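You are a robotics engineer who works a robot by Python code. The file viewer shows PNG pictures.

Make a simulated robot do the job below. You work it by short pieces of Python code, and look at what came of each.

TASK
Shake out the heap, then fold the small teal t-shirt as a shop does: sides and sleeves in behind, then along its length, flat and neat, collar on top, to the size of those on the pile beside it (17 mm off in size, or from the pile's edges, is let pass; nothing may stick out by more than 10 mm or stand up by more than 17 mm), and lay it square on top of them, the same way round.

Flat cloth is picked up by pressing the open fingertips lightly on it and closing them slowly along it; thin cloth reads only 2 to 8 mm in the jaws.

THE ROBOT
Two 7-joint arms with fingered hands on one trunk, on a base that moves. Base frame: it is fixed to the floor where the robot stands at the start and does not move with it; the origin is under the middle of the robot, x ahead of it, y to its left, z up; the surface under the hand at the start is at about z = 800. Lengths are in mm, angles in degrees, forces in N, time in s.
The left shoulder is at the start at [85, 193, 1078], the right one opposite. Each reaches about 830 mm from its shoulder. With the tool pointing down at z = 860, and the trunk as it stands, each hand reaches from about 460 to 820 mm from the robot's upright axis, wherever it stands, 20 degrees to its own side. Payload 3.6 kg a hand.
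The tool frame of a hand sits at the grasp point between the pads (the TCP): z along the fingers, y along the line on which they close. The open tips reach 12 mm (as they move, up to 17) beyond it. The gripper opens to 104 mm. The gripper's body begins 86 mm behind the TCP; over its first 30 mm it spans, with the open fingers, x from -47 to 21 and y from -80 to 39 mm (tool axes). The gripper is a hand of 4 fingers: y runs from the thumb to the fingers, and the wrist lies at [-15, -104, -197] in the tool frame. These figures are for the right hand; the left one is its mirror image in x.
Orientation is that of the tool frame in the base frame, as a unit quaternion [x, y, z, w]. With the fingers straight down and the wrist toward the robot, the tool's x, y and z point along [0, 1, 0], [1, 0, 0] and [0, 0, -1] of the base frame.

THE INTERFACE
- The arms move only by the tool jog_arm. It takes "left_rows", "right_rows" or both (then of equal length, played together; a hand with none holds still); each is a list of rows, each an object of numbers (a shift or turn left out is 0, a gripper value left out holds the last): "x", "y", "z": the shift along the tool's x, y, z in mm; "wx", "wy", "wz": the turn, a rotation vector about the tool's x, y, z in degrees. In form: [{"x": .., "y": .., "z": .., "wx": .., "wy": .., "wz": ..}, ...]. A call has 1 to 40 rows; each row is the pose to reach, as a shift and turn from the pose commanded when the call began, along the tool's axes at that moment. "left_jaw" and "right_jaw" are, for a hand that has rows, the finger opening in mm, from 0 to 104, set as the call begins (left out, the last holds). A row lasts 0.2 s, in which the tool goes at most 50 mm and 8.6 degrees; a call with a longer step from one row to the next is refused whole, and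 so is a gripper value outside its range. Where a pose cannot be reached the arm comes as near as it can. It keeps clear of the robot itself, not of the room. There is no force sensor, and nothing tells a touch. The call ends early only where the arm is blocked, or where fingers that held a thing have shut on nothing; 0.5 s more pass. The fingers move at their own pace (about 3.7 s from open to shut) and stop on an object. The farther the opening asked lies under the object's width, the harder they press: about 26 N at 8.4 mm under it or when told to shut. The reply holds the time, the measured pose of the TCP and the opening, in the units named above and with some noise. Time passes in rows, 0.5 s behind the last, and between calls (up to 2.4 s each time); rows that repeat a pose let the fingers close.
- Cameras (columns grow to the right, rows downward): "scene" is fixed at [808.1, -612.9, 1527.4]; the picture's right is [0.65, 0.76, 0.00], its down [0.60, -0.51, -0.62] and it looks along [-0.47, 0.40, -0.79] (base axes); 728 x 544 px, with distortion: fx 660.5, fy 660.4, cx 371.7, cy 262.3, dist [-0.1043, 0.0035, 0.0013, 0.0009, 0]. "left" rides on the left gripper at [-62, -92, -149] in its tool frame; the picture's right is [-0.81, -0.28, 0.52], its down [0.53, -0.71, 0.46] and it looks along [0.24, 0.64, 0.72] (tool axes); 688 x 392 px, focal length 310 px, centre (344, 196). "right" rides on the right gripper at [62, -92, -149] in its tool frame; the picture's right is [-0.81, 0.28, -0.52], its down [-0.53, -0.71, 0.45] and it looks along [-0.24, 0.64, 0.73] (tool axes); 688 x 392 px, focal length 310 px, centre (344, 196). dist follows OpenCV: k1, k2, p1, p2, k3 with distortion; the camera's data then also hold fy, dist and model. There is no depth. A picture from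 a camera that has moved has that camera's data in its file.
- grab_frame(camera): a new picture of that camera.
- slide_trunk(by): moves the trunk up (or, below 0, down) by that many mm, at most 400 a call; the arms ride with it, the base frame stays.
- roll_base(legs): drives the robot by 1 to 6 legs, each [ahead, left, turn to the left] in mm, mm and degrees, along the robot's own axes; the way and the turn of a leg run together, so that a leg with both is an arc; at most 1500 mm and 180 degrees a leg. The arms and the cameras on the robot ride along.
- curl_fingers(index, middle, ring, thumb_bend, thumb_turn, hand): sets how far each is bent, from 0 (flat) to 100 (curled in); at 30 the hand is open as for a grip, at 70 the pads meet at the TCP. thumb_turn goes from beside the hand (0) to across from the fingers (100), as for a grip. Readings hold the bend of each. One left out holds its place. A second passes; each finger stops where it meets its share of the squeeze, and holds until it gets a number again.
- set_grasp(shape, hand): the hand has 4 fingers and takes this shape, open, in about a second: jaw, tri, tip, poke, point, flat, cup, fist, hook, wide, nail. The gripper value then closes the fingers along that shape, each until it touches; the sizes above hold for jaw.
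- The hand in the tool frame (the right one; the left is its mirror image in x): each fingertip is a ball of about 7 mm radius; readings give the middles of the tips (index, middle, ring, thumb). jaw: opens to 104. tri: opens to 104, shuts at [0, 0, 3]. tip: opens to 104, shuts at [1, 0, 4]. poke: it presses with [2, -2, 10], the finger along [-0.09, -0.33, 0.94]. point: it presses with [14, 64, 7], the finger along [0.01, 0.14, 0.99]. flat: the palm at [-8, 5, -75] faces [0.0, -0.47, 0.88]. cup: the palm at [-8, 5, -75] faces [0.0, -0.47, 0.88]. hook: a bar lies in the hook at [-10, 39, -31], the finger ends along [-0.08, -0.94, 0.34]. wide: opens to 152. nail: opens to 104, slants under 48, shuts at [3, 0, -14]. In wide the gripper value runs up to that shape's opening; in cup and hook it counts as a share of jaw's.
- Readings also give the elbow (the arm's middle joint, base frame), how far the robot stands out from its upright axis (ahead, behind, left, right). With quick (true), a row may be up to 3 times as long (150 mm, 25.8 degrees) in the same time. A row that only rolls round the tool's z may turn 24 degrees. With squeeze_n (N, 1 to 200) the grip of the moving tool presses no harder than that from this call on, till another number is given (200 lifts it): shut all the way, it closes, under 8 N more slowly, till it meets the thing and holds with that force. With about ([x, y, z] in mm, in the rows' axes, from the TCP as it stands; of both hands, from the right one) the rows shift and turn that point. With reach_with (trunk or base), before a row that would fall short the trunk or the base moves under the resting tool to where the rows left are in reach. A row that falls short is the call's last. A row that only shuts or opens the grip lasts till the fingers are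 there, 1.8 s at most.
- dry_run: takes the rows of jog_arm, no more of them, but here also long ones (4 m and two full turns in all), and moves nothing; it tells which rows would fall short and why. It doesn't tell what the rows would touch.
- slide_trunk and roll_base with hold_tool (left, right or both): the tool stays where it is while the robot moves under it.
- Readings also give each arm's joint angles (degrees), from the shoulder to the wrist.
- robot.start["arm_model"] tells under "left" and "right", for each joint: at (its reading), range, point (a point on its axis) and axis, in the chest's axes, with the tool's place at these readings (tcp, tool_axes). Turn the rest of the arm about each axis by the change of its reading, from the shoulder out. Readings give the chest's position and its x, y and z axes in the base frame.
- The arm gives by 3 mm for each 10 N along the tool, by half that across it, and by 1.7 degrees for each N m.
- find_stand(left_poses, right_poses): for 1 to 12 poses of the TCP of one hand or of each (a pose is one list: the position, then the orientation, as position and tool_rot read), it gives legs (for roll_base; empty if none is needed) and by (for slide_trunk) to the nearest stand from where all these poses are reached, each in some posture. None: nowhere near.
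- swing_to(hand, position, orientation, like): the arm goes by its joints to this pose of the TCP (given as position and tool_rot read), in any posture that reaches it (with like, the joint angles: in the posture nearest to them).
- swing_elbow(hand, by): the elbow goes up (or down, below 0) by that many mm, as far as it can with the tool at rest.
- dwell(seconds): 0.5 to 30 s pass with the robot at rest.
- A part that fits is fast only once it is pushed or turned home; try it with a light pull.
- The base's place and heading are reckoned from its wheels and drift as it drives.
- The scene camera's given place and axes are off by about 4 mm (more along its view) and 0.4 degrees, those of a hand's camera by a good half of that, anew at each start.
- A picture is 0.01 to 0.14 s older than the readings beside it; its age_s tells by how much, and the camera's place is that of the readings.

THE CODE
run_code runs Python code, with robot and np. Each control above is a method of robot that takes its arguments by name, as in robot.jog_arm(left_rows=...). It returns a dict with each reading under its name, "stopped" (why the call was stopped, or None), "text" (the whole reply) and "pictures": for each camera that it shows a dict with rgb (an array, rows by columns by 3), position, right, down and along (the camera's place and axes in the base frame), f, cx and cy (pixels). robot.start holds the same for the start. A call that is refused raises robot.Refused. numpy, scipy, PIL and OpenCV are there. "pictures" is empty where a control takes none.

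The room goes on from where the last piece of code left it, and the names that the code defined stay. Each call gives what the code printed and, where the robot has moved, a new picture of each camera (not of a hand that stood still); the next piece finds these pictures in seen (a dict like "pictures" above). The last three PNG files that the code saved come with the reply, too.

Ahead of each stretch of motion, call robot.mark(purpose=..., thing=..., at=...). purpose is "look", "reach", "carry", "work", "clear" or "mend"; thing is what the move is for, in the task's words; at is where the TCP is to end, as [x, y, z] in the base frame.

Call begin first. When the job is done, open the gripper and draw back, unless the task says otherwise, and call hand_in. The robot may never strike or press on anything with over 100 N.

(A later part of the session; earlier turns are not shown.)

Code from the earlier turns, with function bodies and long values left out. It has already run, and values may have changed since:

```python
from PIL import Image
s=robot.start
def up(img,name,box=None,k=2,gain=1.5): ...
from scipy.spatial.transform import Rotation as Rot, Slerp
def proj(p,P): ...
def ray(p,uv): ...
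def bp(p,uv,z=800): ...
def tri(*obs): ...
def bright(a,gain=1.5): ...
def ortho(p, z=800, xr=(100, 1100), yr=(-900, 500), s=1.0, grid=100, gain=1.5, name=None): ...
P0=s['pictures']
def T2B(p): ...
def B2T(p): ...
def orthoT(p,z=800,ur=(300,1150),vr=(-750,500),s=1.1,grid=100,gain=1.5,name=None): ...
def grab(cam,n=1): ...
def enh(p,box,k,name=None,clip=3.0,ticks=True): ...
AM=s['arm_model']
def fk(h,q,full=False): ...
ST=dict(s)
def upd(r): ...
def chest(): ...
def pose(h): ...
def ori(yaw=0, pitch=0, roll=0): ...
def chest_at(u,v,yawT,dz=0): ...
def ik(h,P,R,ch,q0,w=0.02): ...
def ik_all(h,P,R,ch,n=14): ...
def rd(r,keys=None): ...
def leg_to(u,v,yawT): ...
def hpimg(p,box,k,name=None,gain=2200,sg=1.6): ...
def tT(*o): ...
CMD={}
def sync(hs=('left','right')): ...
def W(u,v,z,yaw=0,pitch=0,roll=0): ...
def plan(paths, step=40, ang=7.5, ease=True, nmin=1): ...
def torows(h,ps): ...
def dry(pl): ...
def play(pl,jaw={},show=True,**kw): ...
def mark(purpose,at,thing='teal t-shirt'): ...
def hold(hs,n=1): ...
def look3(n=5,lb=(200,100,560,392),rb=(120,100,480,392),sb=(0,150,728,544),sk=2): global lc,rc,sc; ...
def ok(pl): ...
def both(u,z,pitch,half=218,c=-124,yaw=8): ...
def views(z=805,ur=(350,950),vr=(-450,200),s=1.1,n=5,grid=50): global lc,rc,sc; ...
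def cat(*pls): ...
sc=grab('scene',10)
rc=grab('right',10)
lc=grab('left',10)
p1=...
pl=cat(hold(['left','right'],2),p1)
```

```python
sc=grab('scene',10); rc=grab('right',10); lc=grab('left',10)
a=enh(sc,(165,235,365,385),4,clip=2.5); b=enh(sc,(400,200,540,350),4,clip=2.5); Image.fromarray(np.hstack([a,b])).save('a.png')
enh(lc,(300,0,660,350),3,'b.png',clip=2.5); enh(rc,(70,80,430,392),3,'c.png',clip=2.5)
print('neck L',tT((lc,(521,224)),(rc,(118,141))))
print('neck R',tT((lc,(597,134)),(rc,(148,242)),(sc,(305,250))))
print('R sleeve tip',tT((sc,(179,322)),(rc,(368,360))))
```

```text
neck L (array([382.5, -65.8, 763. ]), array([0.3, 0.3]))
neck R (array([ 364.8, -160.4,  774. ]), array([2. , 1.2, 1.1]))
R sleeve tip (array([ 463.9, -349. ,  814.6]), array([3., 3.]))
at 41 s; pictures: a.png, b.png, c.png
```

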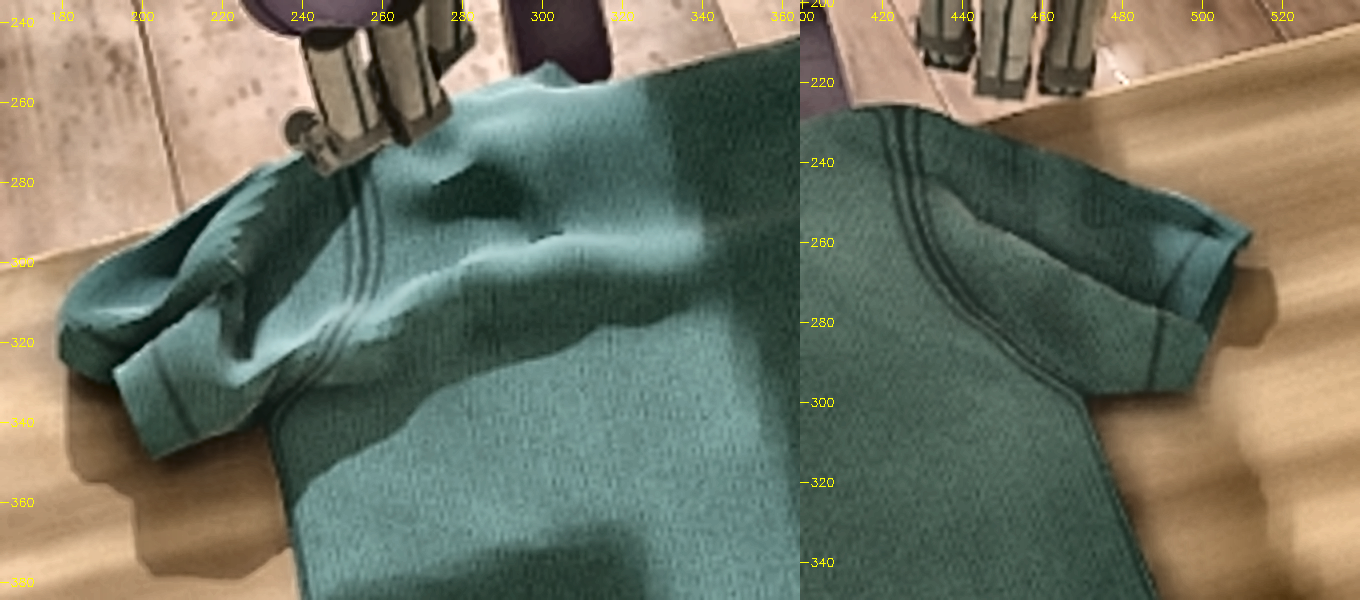

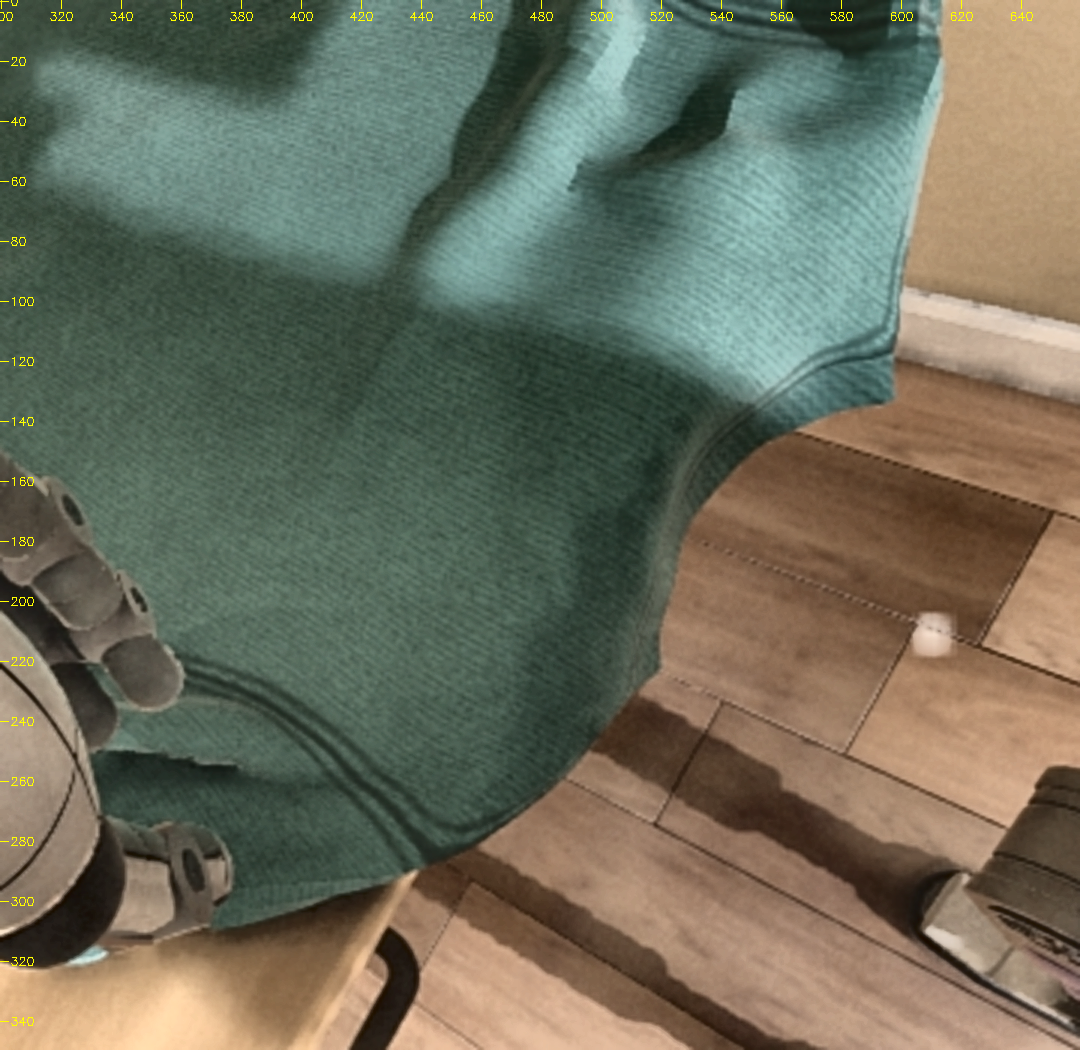

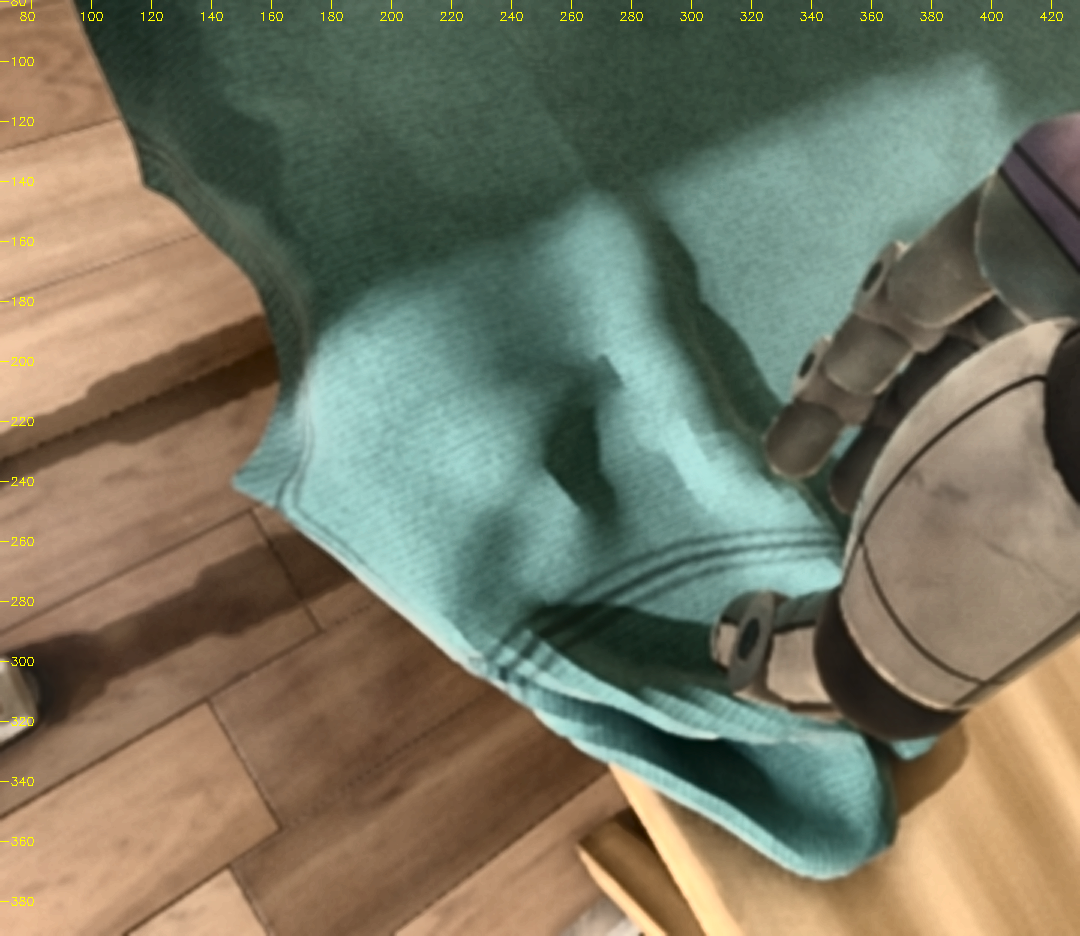

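```python
mark('reach',T2B([732,-311,860]),'right side of the teal t-shirt')
r=robot.roll_base(legs=[[78,0,0]]); rd(r); sync()
pl=plan({'left':[W(505,-120,925,-60,0),W(485,-290,905,-85,12)],'right':[W(660,-285,905,50,-5),W(730,-312,860,65,3)]},step=42,ang=8)
ok(pl)
```

```text
t 42.5 stopped None
left T [529.2  21.2 910.2] ypr [-30.2 -15.   -0. ] open 25.8 q [115.  36. -70. 131.  75. -96.  61.] elb [ 490.  337. 1047.]
right T [ 527.9 -240.3  910.5] ypr [ 30.1 -15.2  -0. ] open 27.2 q [-27. 104.  70. 134.  90. -71.  28.] elb [ 311. -503. 1119.]
base T [136.3 -16. ] -0.1 chest [ 204.  -14. 1090.] [0.7654, -0.322, -0.5572]
dry 10 rows: every row is in reach
at 42 s; pictures: scene, right, left
```

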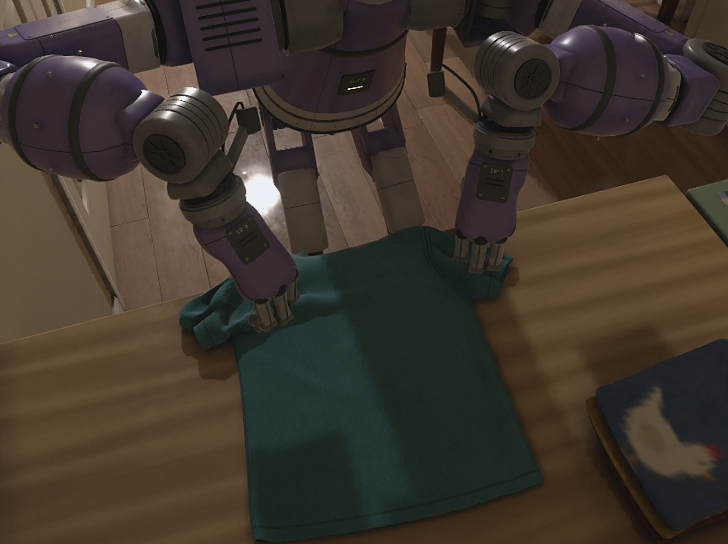

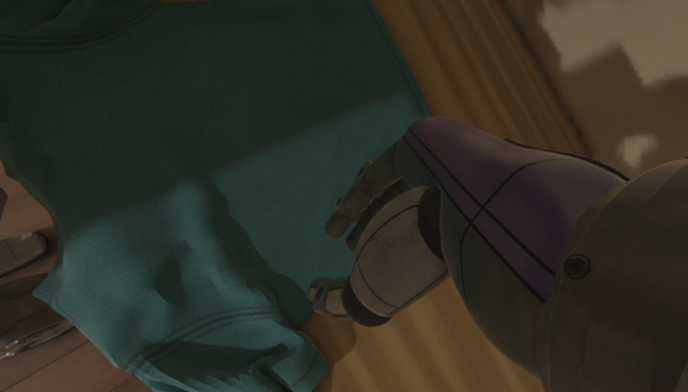

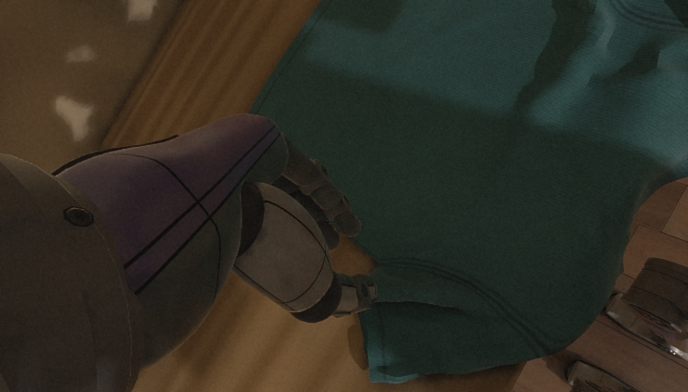

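```python
r=play(pl,jaw={'left':40,'right':40}); print(ST['left_fingertips'],ST['right_fingertips'])
def close_views(z,ur,vr,s=3,n=6,cams=('scene','left','right'),name='a.png',grid=20):
    global sc,lc,rc
    ps=[]
    for c in cams:
        p=grab(c,n); ps.append(p)
        if c=='scene': sc=p
        elif c=='left': lc=p
        else: rc=p
    Image.fromarray(np.hstack([orthoT(p,z=z,ur=ur,vr=vr,s=s,grid=grid,gain=2.3) for p in ps])).save(name)
close_views(805,(660,820),(-380,-220),4,cams=('scene','right'))
close_views(810,(380,560),(-400,-220),3.6,cams=('scene','left'),name='b.png')
```

```text
t 44.8 stopped None
left T [ 484.7 -290.4  904.9] ypr [-85.1  11.6  -0.1] open 38.1 q [112.  -2. -80. 103.  64. -56.  22.] elb [ 527.  134. 1020.]
right T [ 730.3 -312.   859.7] ypr [65.1  3.1 -0. ] open 39.7 q [-52. 123.  78.  71. 130. -61. -64.] elb [ 410. -455. 1085.]
base T [136.7 -16. ] -0.1 chest [ 204.  -15. 1089.] [0.7655, -0.322, -0.5571]
NOTE ["left joints allow a turn about the tool's z of: [80.0, -80.0]", "right joints allow a turn about the tool's z of: [170.0, -40.0]"]
[[-6.0, 27.3, 4.1], [10.9, 27.5, 3.5], [28.9, 27.0, 0.7], [-0.2, -27.6, 2.8]] [[5.9, 26.4, 4.1], [-10.4, 26.9, 4.2], [-27.8, 27.8, -0.6], [0.1, -27.8, 3.2]]
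at 45 s; pictures: scene, right, left, a.png, b.png
```

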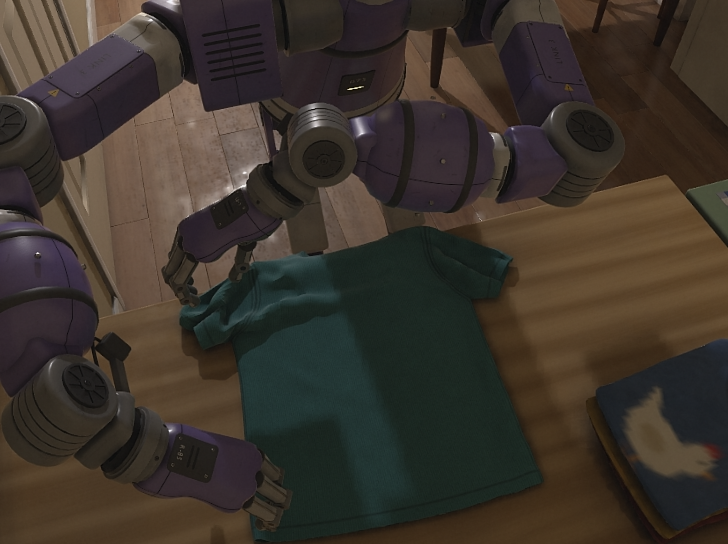

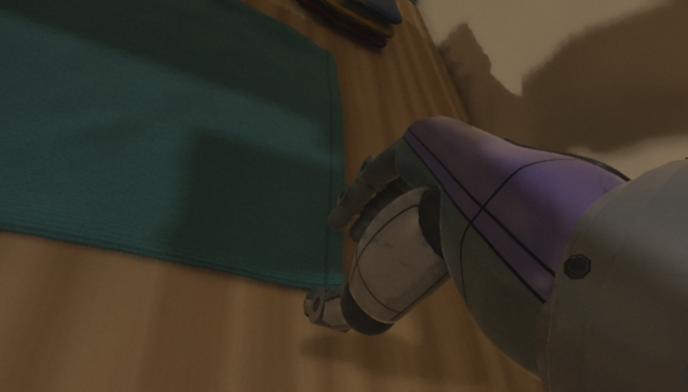

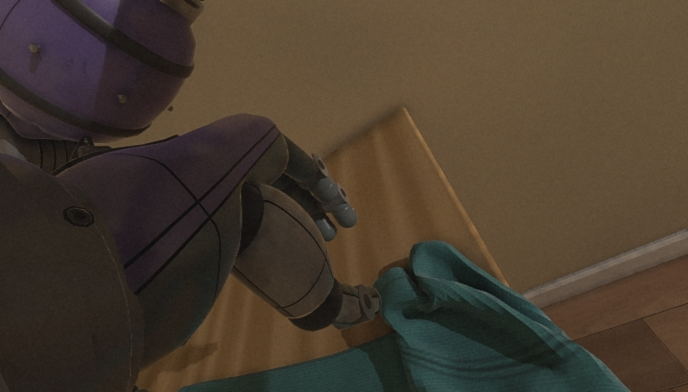

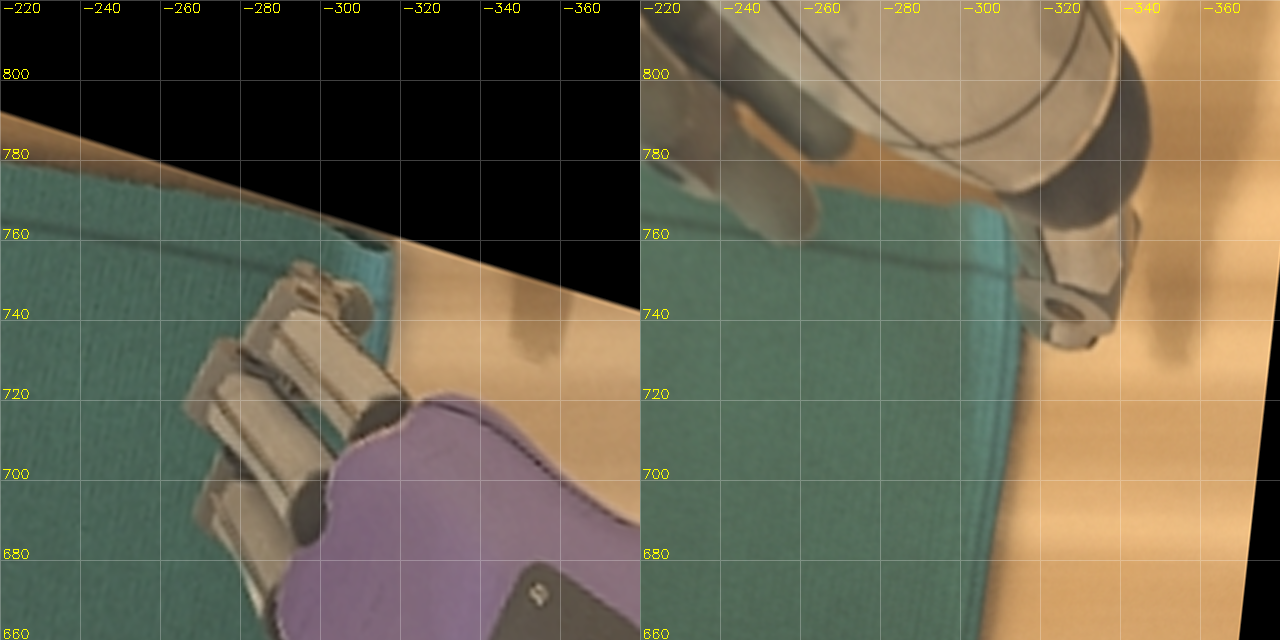

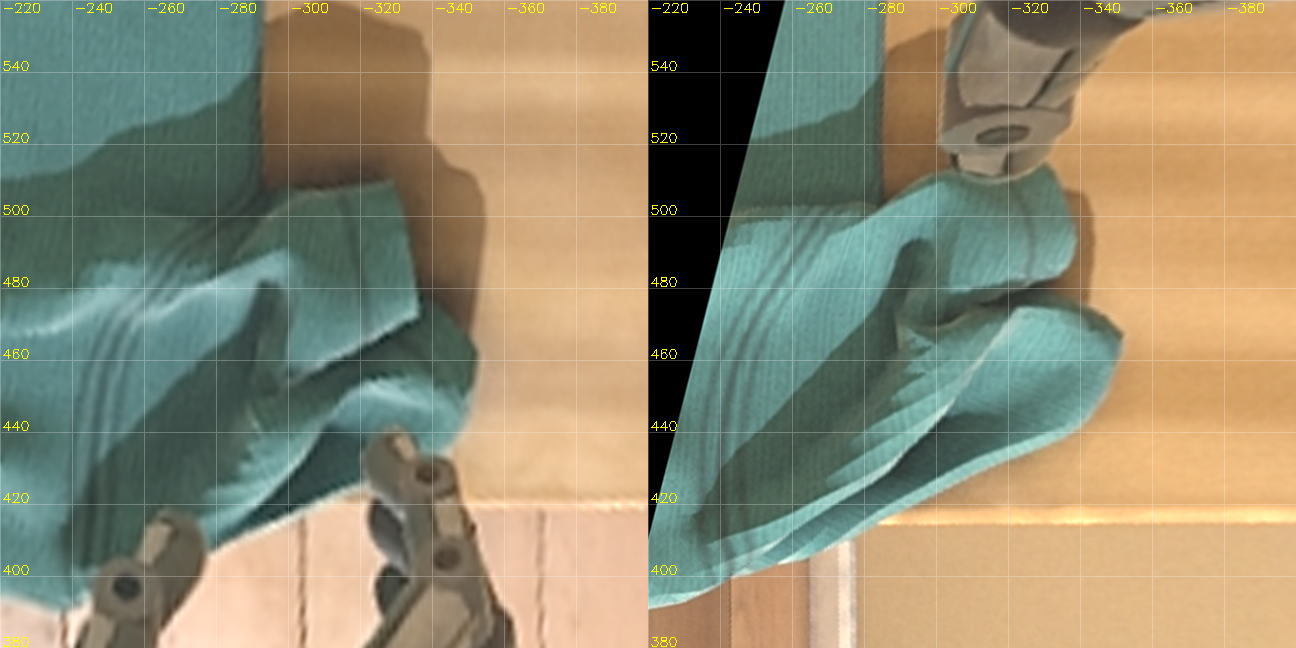

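```python
def sweep(h,d,n=7):
    P,R=CMD[h]; y=R.apply([0,1,0]); y[2]=0; y/=np.linalg.norm(y)
    return [(P+y*d*min(1,(i+1)/(n-1)),R) for i in range(n)]
pl=plan({'right':[W(732,-311,828,65,3),W(732,-311,810.5,65,3)]},step=22)
if ok(pl):
    mark('reach',pl['right'][-1][0],'right hem corner of the teal t-shirt')
    r=play(pl); print(ST['right_fingertips'])
    r=play({'right':sweep('right',12)},jaw={'right':0}); print(ST['right_fingertips'])
    rc=grab('right',6); sc=grab('scene',6)
    enh(rc,(180,130,440,392),4,'a.png',clip=2); enh(sc,(180,420,360,544),5,'b.png',clip=2)
```

```text
dry 4 rows: every row is in reach
t 46.1 stopped None
left T [ 484.9 -289.5  905.1] ypr [-85.   11.7  -0.1] open 38.1 q [112.  -2. -80. 103.  64. -56.  22.] elb [ 526.  135. 1020.]
right T [ 732.  -311.2  812.1] ypr [65.   2.9 -0.1] open 40.0 q [-56. 125.  74.  68. 134. -56. -70.] elb [ 418. -450. 1072.]
base T [136.7 -16. ] -0.1 chest [ 204.  -14. 1090.] [0.766, -0.3223, -0.5563]
NOTE ["right joints allow a turn about the tool's z of: [30.0, -40.0]"]
[[5.9, 26.4, 4.1], [-10.4, 26.9, 4.2], [-27.8, 27.8, -0.6], [0.1, -27.8, 3.2]]
t 48.0 stopped None
left T [ 484.7 -289.5  905.2] ypr [-85.   11.7  -0.1] open 38.1 q [112.  -2. -80. 103.  64. -56.  22.] elb [ 526.  135. 1020.]
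right T [ 737.1 -299.5  812.8] ypr [65.1  3.  -0.1] open 0.0 q [-56. 126.  74.  68. 134. -55. -69.] elb [ 423. -444. 1072.]
base T [136.7 -16. ] -0.1 chest [ 203.  -14. 1090.] [0.7661, -0.3223, -0.5561]
NOTE ["right joints allow a turn about the tool's z of: [30.0, -40.0]"]
[[5.7, 5.5, 5.7], [-11.0, 5.3, 4.8], [-29.2, 3.9, -0.2], [0.1, -8.3, 5.0]]
at 48 s; pictures: scene, right, a.png, b.png
```

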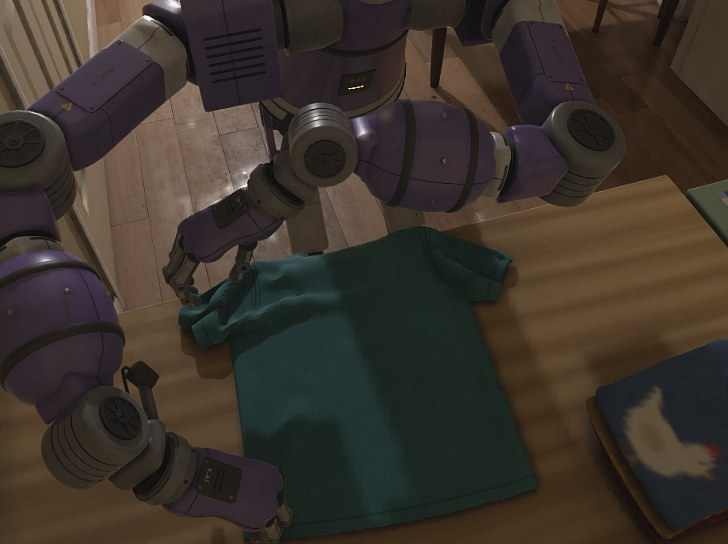

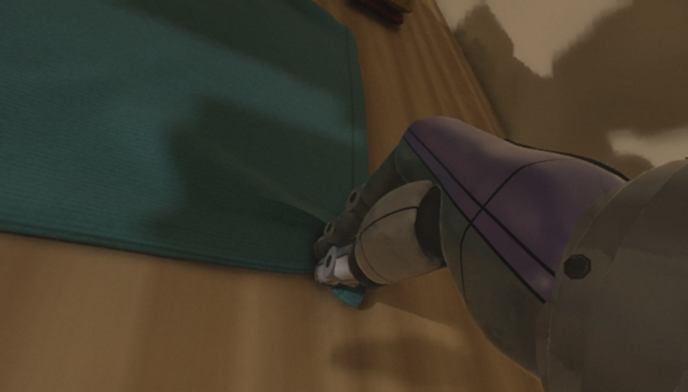

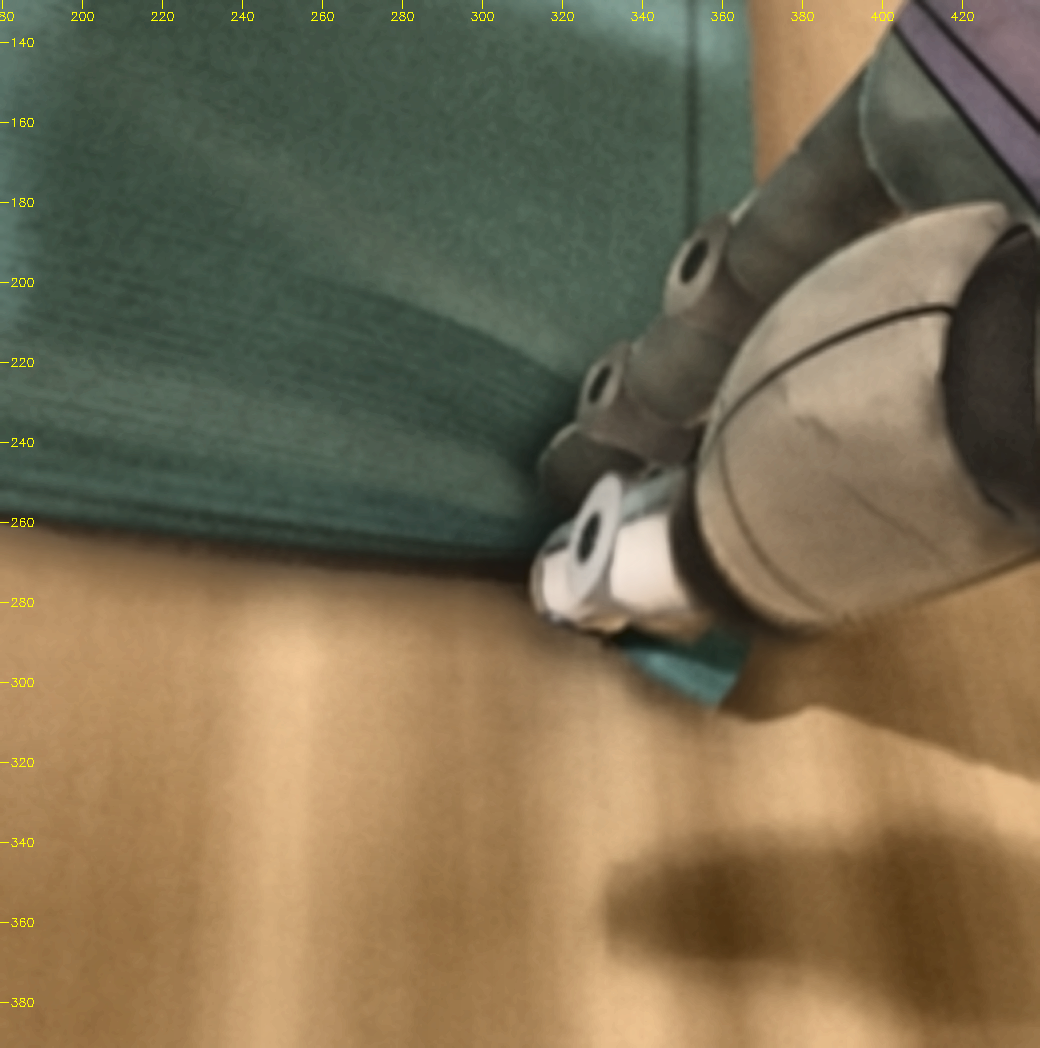

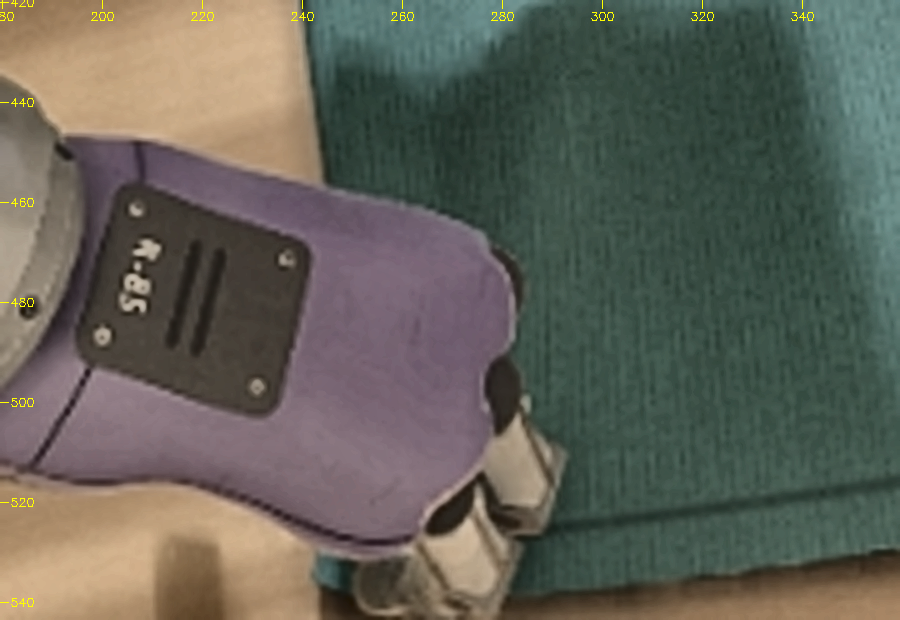

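```python
pl=plan({'right':[W(745,-298,816,64,3),W(790,-291,817,60,4)]},step=15)
pf=plan({'right':[W(745,-298,816,64,3),W(790,-291,817,60,4),W(790,-275,850,62,4),W(790,-230,872,66,0),W(790,-185,850,70,-5),W(790,-170,825,70,-8)]},step=25)
ok(pf)
if ok(pl):
    mark('work',pl['right'][-1][0],'teal t-shirt: draw it straight')
    r=play(pl); print(ST['right_fingertips'])
    views(ur=(330,880),vr=(-420,180))
```

```text
dry 11 rows: right hand would fall short: row 10, 11 (row 10: joint 2 at its end (1 is at the shoulder); short by 23.0 mm and 2.0 degrees; another posture of the arm reaches the last pose; with reach_with the robot looks for a place from which the rows are in reach)
right fingertips at the last pose, as now bent (base frame): [[661.0, -453.0, 821.0], [674.0, -463.0, 821.0], [686.0, -477.0, 826.0], [668.0, -458.0, 823.0]]
dry 5 rows: every row is in reach
t 50.0 stopped None
left T [ 484.9 -289.7  905.1] ypr [-85.1  11.7  -0.1] open 38.1 q [112.  -2. -80. 103.  64. -56.  22.] elb [ 526.  135. 1020.]
right T [ 789.7 -290.9  817.7] ypr [60.3  4.1 -0.1] open 0.0 q [-58. 136.  76.  52. 138. -57. -69.] elb [ 460. -406. 1065.]
base T [136.7 -16. ] -0.1 chest [ 204.  -15. 1090.] [0.7659, -0.3222, -0.5564]
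NOTE ["right joints allow a turn about the tool's z of: [40.0, -10.0]"]
[[6.8, 3.6, 5.1], [-11.7, 2.6, 4.0], [-28.0, 3.6, 0.1], [-1.8, -2.5, 2.0]]
at 50 s; pictures: scene, right, a.png, b.png
```

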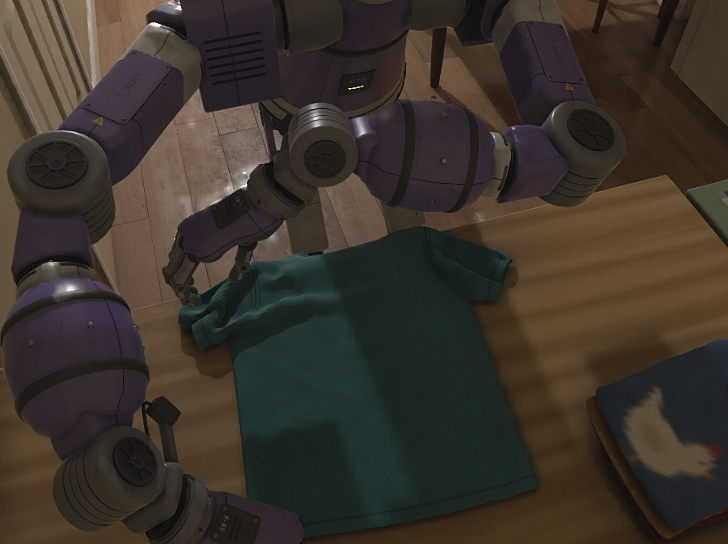

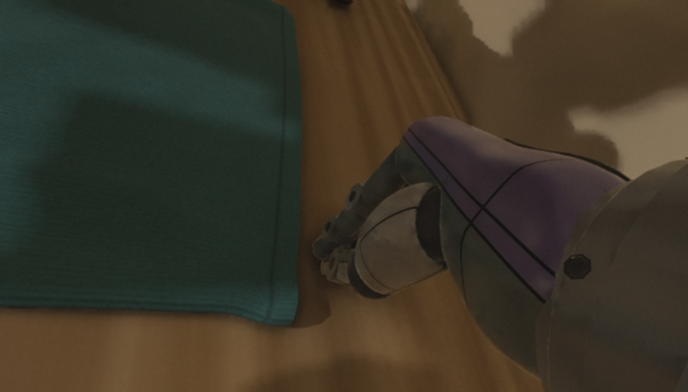

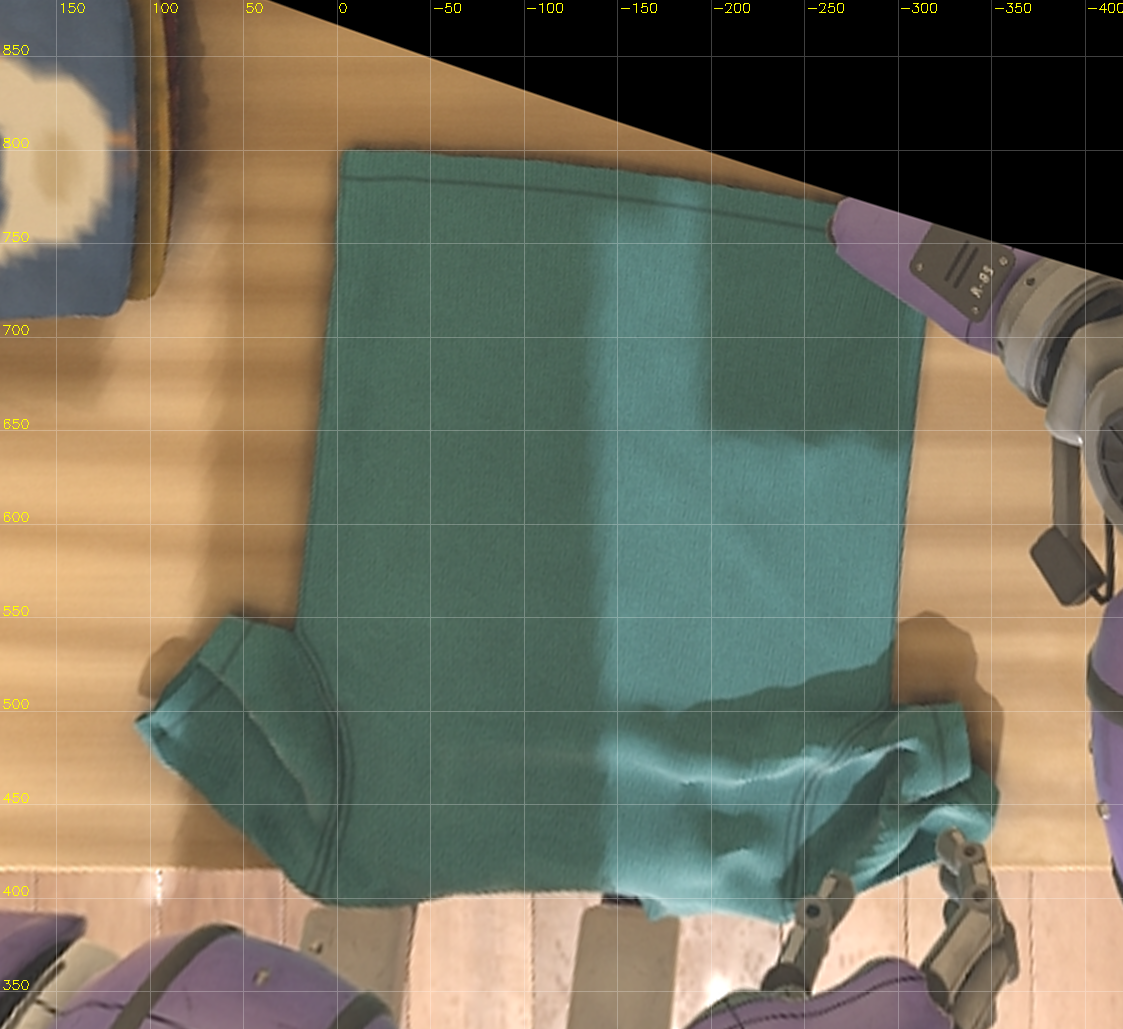

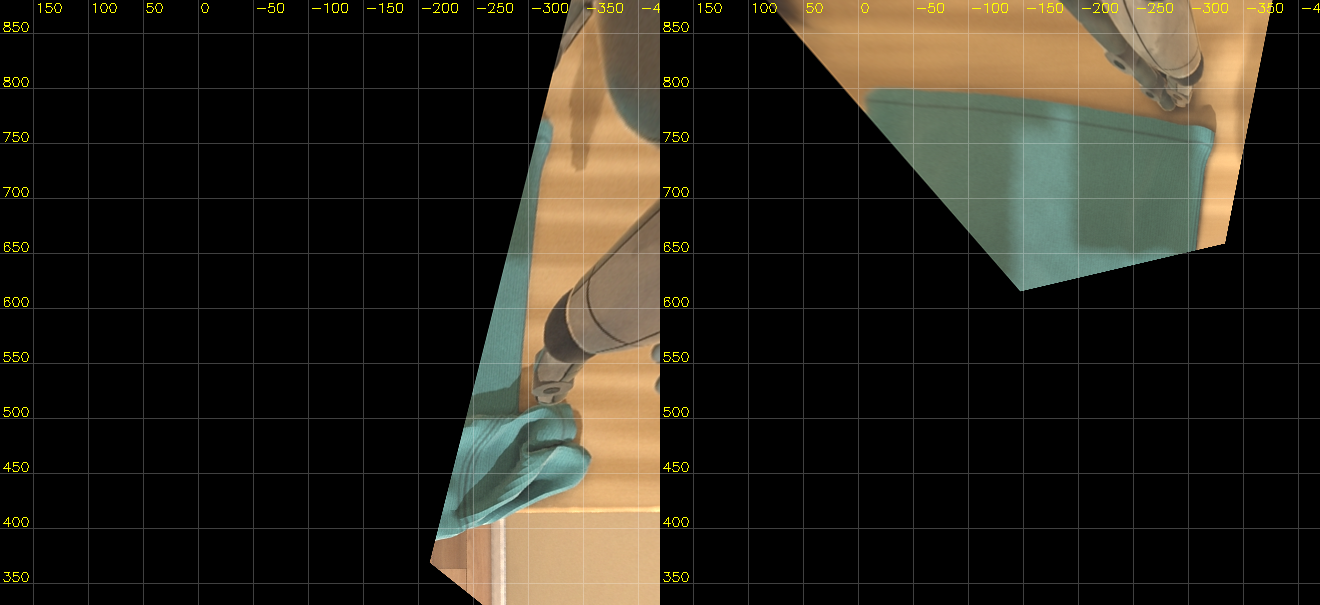

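```python
def cam_at(h,P,R):
    p0=P0[h]; Pp=np.array(s[h+'_position']); Rr=Rot.from_quat(s[h+'_tool_rot']); D=R*Rr.inv()
    q=dict(p0); q['position']=P+D.apply(p0['position']-Pp)
    for k in('right','down','along'): q[k]=D.apply(p0[k])
    return q
c=cam_at('right',*W(737.1,-299.5,812.8,65.1,3))
for q in[(180,259),(250,266),(290,271),(312,273),(335,291),(358,306),(367,290),(368,165)]: print(q,B2T(bp(c,q,803)).round(1))
P,R=W(737.1,-299.5,812.8,65.1,3)
print(B2T(P+R.apply([[5.7,5.5,5.7],[-11,5.3,4.8],[0.1,-8.3,5]])).round(1))
rc=grab('right',10); enh(rc,(180,200,400,370),5,'a.png',clip=2)
```

```text
(180, 259) [ 654.6 -305.3  803. ]
(250, 266) [ 687.4 -306.   803. ]
(290, 271) [ 709.6 -307.1  803. ]
(312, 273) [ 723.2 -307.3  803. ]
(335, 291) [ 737.4 -317.   803. ]
(358, 306) [ 752.4 -325.2  803. ]
(367, 290) [ 760.9 -315.5  803. ]
(368, 165) [ 782.  -211.8  803. ]
[[ 734.4 -291.8  807.4]
 [ 749.4 -299.1  808.3]
 [ 733.6 -306.7  807.4]]
at 50 s; pictures: a.png
```

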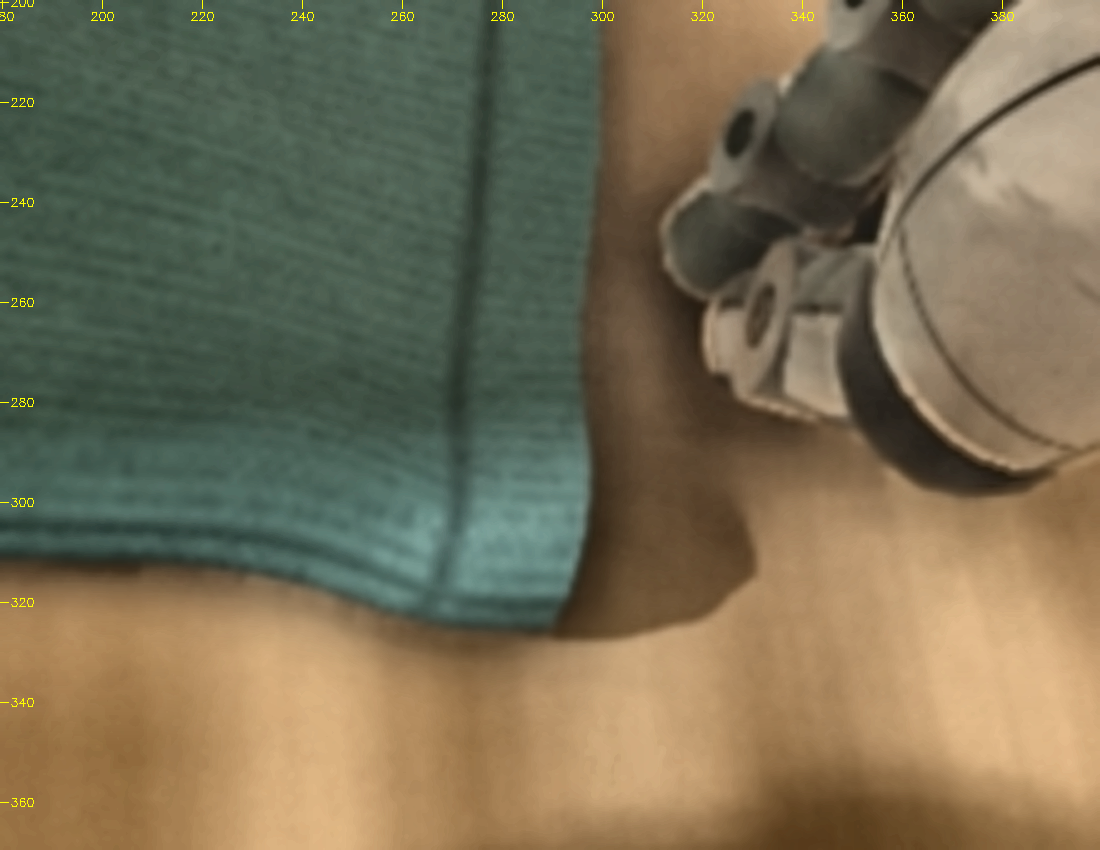

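```python
print([B2T(bp(rc,q,z)).round(1) for q,z in[((290,325),805),((290,325),810),((297,290),812),((297,260),804),((299,210),803),((230,310),803),((182,308),803)]])
def chk(h,poses,ch,q=None,pr=True):
    q=np.array(ST[h+'_joint angles']) if q is None else q; cur=CMD[h]
    for P,R in poses:
        for k in(.34,.67,1):
            q,e,er,pts=ik(h,cur[0]+(P-cur[0])*k,Slerp([0,1],Rot.concatenate([cur[1],R]))(k),ch,q)
        cur=(P,R)
        if pr: print(h,B2T(P).round(),q.round(),'err',round(e),round(er),'elb',pts[3].round(),'wr',pts[6].round())
    return q
for (u,v,yw) in[(150,-16,20),(165,0,18)]:
    ch=chest_at(u,v,yw); print(u,v,yw)
    chk('right',[W(752,-308,810,72),W(800,-270,818,72),W(800,-220,865,72),W(800,-160,822,72,-5)],ch)
    chk('left',[W(485,-355,815,-75),W(490,-230,920,-90),W(490,-80,825,-100)],ch)
```

```text
[array([ 759.8, -323.6,  805. ]), array([ 757.4, -324.4,  810. ]), array([ 762.5, -308. ,  812. ]), array([ 769. , -288.3,  804. ]), array([ 775.7, -253.7,  803. ]), array([ 730.7, -313.4,  803. ]), array([ 709.9, -311. ,  803. ])]
150 -16 20
right [ 752. -308.  810.] [-55.  94.  76.  79. 129. -61. -73.] err 0 0 elb [ 454. -444. 1072.] wr [ 744. -381.  963.]
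right [ 800. -270.  818.] [-55. 105.  76.  69. 131. -62. -71.] err 0 0 elb [ 501. -412. 1073.] wr [ 792. -343.  971.]
right [ 800. -220.  865.] [-49. 106.  77.  77. 124. -62. -59.] err 0 0 elb [ 506. -407. 1087.] wr [ 792. -293. 1018.]
right [ 800. -160.  822.] [-51. 114.  73.  80. 118. -55. -48.] err 0 0 elb [ 535. -378. 1083.] wr [ 796. -220.  981.]
left [ 485. -355.  815.] [ 93. -21. -90.  93.  49. -57.  18.] err 77 10 elb [442. 142. 934.] wr [ 473. -182.  942.]
left [ 490. -230.  920.] [126. -20. -84.  91.  91. -58.   1.] err 0 0 elb [ 480.  162. 1092.] wr [ 505. -159. 1073.]
left [490. -80. 825.] [114.   6. -92. 109.  93. -55. -22.] err 0 0 elb [ 456.  302. 1026.] wr [517. -12. 978.]
165 0 18
right [ 752. -308.  810.] [-55.  94.  76.  80. 129. -62. -74.] err 0 0 elb [ 453. -439. 1072.] wr [ 744. -381.  963.]
right [ 800. -270.  818.] [-55. 104.  76.  71. 130. -62. -72.] err 0 0 elb [ 501. -409. 1073.] wr [ 792. -343.  971.]
right [ 800. -220.  865.] [-49. 106.  77.  79. 124. -63. -59.] err 0 0 elb [ 505. -405. 1086.] wr [ 792. -293. 1018.]
right [ 800. -160.  822.] [-51. 113.  74.  83. 117. -55. -49.] err 0 0 elb [ 535. -378. 1083.] wr [ 796. -220.  981.]
left [ 485. -355.  815.] [ 91. -21. -90.  93.  47. -58.  21.] err 80 10 elb [458. 147. 928.] wr [ 478. -178.  939.]
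left [ 490. -230.  920.] [126. -21. -84.  92.  89. -58.   6.] err 0 0 elb [ 500.  163. 1092.] wr [ 505. -159. 1073.]
left [490. -80. 825.] [115.   6. -93. 112.  90. -54. -15.] err 0 0 elb [ 482.  307. 1029.] wr [517. -12. 978.]
at 50 s; pictures: none, as the robot has not moved
```

```python
def margin(h,poses,ch):
    q=np.array(ST[h+'_joint angles']); rg=np.array(AM[h]['range']); worst=0; mm=99
    for P,R in poses:
        q,e,er,pts=ik(h,P,R,ch,q); worst=max(worst,e+er); mm=min(mm,np.min(np.minimum(q-rg[:,0],rg[:,1]-q)))
    return round(worst),round(mm)
for (u,v,yw) in[(136,-16,0),(170,-16,0),(195,-16,0),(170,-16,6),(170,-50,6),(195,-50,5)]:
    ch=chest_at(u,v,yw)
    a=[margin('right',[W(752,-308,810,y),W(800,-270,818,y),W(800,-220,865,y),W(800,-160,822,y,-5)],ch) for y in(72,55)]
    b=[margin('left',[W(485,-320,860,y,p),W(490,-355,818,y,p),W(495,-230,920,y,p),W(495,-80,825,y,0)],ch) for y,p in((-90,10),(-70,10),(-70,20))]
    print(u,v,yw,a,b)
```

```text
136 -16 0 [(22, 2), (7, 2)] [(0, 10), (0, 8), (0, 12)]
170 -16 0 [(0, 2), (0, 3)] [(0, 9), (0, 6), (0, 6)]
195 -16 0 [(0, 5), (0, 8)] [(0, 7), (2, 2), (2, 2)]
170 -16 6 [(0, 11), (0, 14)] [(0, 2), (4, 2), (0, 6)]
170 -50 6 [(0, 8), (0, 10)] [(0, 9), (0, 6), (0, 6)]
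195 -50 5 [(0, 10), (0, 13)] [(0, 8), (3, 2), (3, 2)]
at 50 s; pictures: none, as the robot has not moved
```

```python
mark('mend',T2B([752,-308,810]),'right hem corner of the teal t-shirt')
r=robot.roll_base(legs=[leg_to(175,-45,5)],hold_tool='both'); rd(r); sync()
def tcp_for(h,which,uv,z,yaw,half,pitch=0):
    R=ori(yaw,pitch); sx=1 if h=='right' else -1
    t={'index':[6*sx,half,4],'thumb':[0,-half,3]}[which]
    d=B2T(R.apply(t)); return W(uv[0]-d[0],uv[1]-d[1],z,yaw,pitch)
g=tcp_for('right','index',(759,-279),810,74,33,-1); gT=B2T(g[0]); print(gT,B2T(g[0]+g[1].apply([[6,33,4],[-11,33,4],[0,-33,3]])).round(1))
p1=plan({'right':[W(785,-296,838,64,2),W(gT[0]+3,gT[1],842,72,-1),W(gT[0],gT[1],828,74,-1),g]},step=11)
if ok(p1):
    r=play(p1,jaw={'right':52}); print(ST['right_fingertips'])
    rc=grab('right',6); enh(rc,(180,150,420,380),4,'a.png',clip=2)
```

```text
t 51.9 stopped None
left T [ 485.3 -289.8  905.5] ypr [-85.   12.    0.1] open 38.1 q [111.  -4. -81. 111.  61. -59.  27.] elb [ 548.  130. 1013.]
right T [ 790.  -290.2  818.3] ypr [60.1  4.  -0.2] open 0.0 q [-52. 120.  71.  77. 130. -46. -58.] elb [ 473. -470. 1081.]
base T [170.8 -43. ] 4.6 chest [ 242.  -37. 1090.] [0.7916, -0.2529, -0.5562]
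[ 755.69216494 -312.30352342  810.        ] [[ 759.  -279.   805.4]
 [ 775.3 -283.7  805.4]
 [ 746.6 -344.1  807.6]]
dry 9 rows: every row is in reach
t 54.1 stopped None
left T [ 485.3 -290.   905.5] ypr [-85.   12.    0.1] open 38.1 q [111.  -4. -81. 111.  61. -59.  27.] elb [ 548.  130. 1013.]
right T [ 755.9 -311.9  812.2] ypr [73.7 -0.7 -0.1] open 51.4 q [-52. 118.  70.  76. 131. -58. -70.] elb [ 468. -474. 1082.]
base T [170.9 -43.1] 4.6 chest [ 242.  -38. 1090.] [0.7917, -0.2528, -0.5561]
NOTE ["right joints allow a turn about the tool's z of: [40.0, -60.0]"]
[[6.1, 32.3, 3.5], [-10.8, 32.5, 4.2], [-27.0, 33.3, -0.5], [0.6, -33.6, 3.4]]
at 54 s; pictures: scene, right, a.png
```

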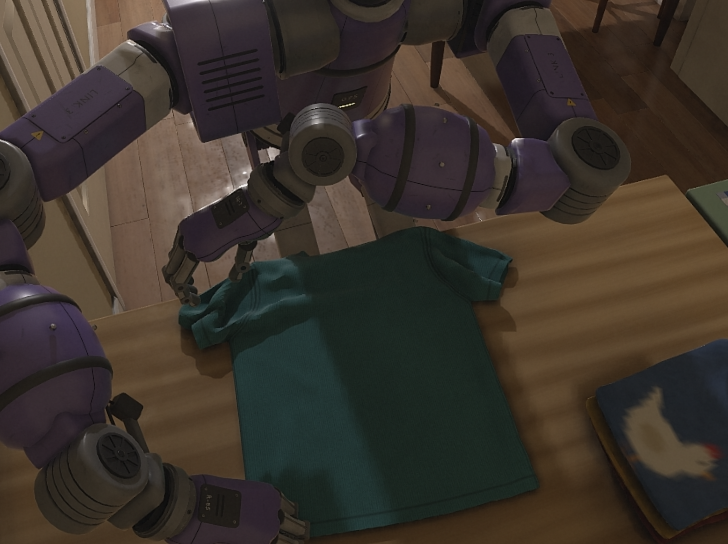

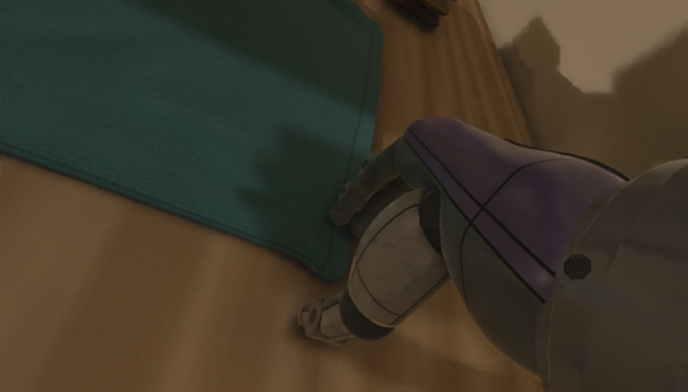

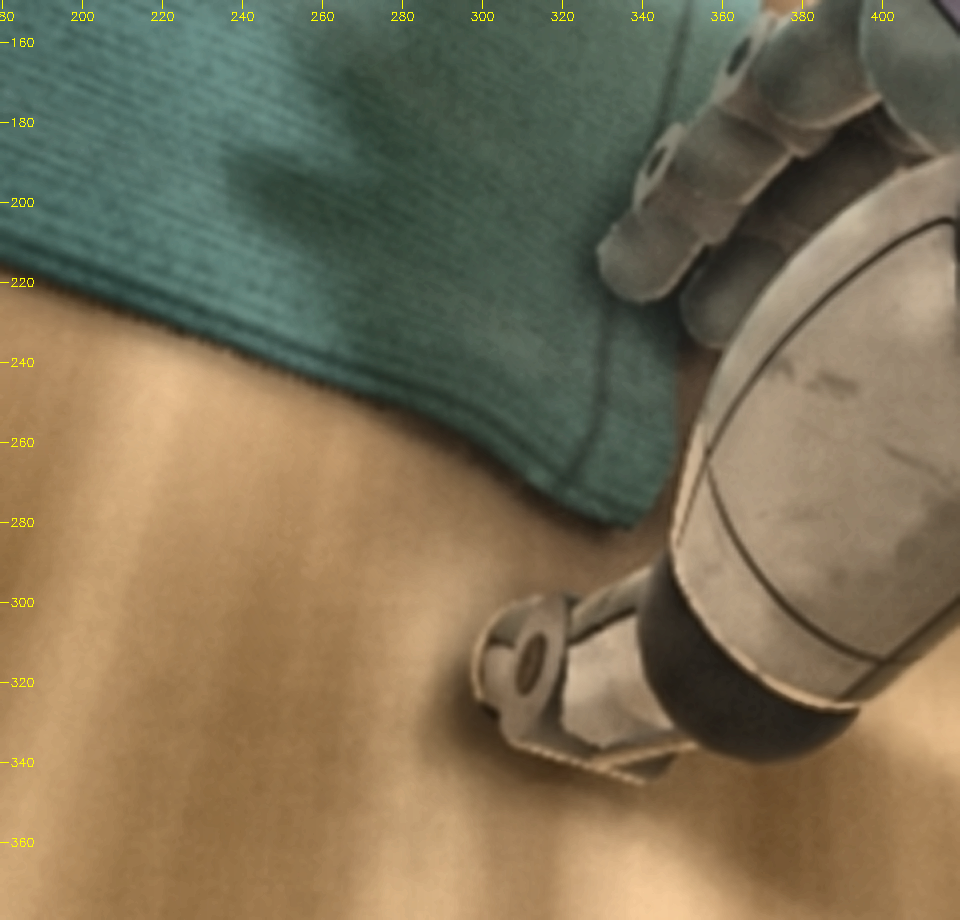

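```python
r=play({'right':sweep('right',22,9)},jaw={'right':0}); print(ST['right_fingertips'])
rc=grab('right',6); a=enh(rc,(230,170,400,340),4,clip=2)
cT=B2T(CMD['right'][0])
r=play(plan({'right':[W(cT[0]+2,cT[1]+2,826,74,-1)]},step=6)); print(ST['right_fingertips'])
rc=grab('right',6); b=enh(rc,(230,170,400,340),4,clip=2); Image.fromarray(np.hstack([a,b])).save('a.png')
```

```text
t 56.4 stopped None
left T [ 485.3 -289.9  905.5] ypr [-85.   12.    0.1] open 38.1 q [111.  -4. -81. 111.  61. -59.  27.] elb [ 548.  130. 1013.]
right T [ 763.  -290.1  812.8] ypr [73.9 -0.6 -0.2] open 0.0 q [-52. 121.  70.  77. 131. -56. -68.] elb [ 479. -466. 1083.]
base T [170.9 -43.1] 4.6 chest [ 242.  -37. 1090.] [0.7917, -0.2528, -0.5562]
NOTE ["right joints allow a turn about the tool's z of: [40.0, -60.0]"]
  off right [1.2 1.  2.8]
[[5.4, 6.8, 4.9], [-11.4, 3.6, 4.7], [-28.5, -0.8, 0.6], [-0.2, -8.9, 4.3]]
t 57.9 stopped None
left T [ 485.6 -290.   905.4] ypr [-85.   12.    0.1] open 38.1 q [111.  -4. -81. 111.  61. -59.  27.] elb [ 548.  130. 1013.]
right T [ 764.  -289.5  825.5] ypr [73.9 -0.9 -0.1] open 0.0 q [-50. 121.  70.  77. 130. -57. -66.] elb [ 478. -466. 1089.]
base T [170.9 -43.1] 4.6 chest [ 242.  -38. 1090.] [0.7916, -0.2526, -0.5564]
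NOTE ["right joints allow a turn about the tool's z of: [180.0, -60.0]"]
[[7.9, 6.0, 5.4], [-10.7, -4.9, 0.1], [-28.5, -0.8, 0.6], [-1.5, -2.0, 1.9]]
at 58 s; pictures: scene, right, a.png
```

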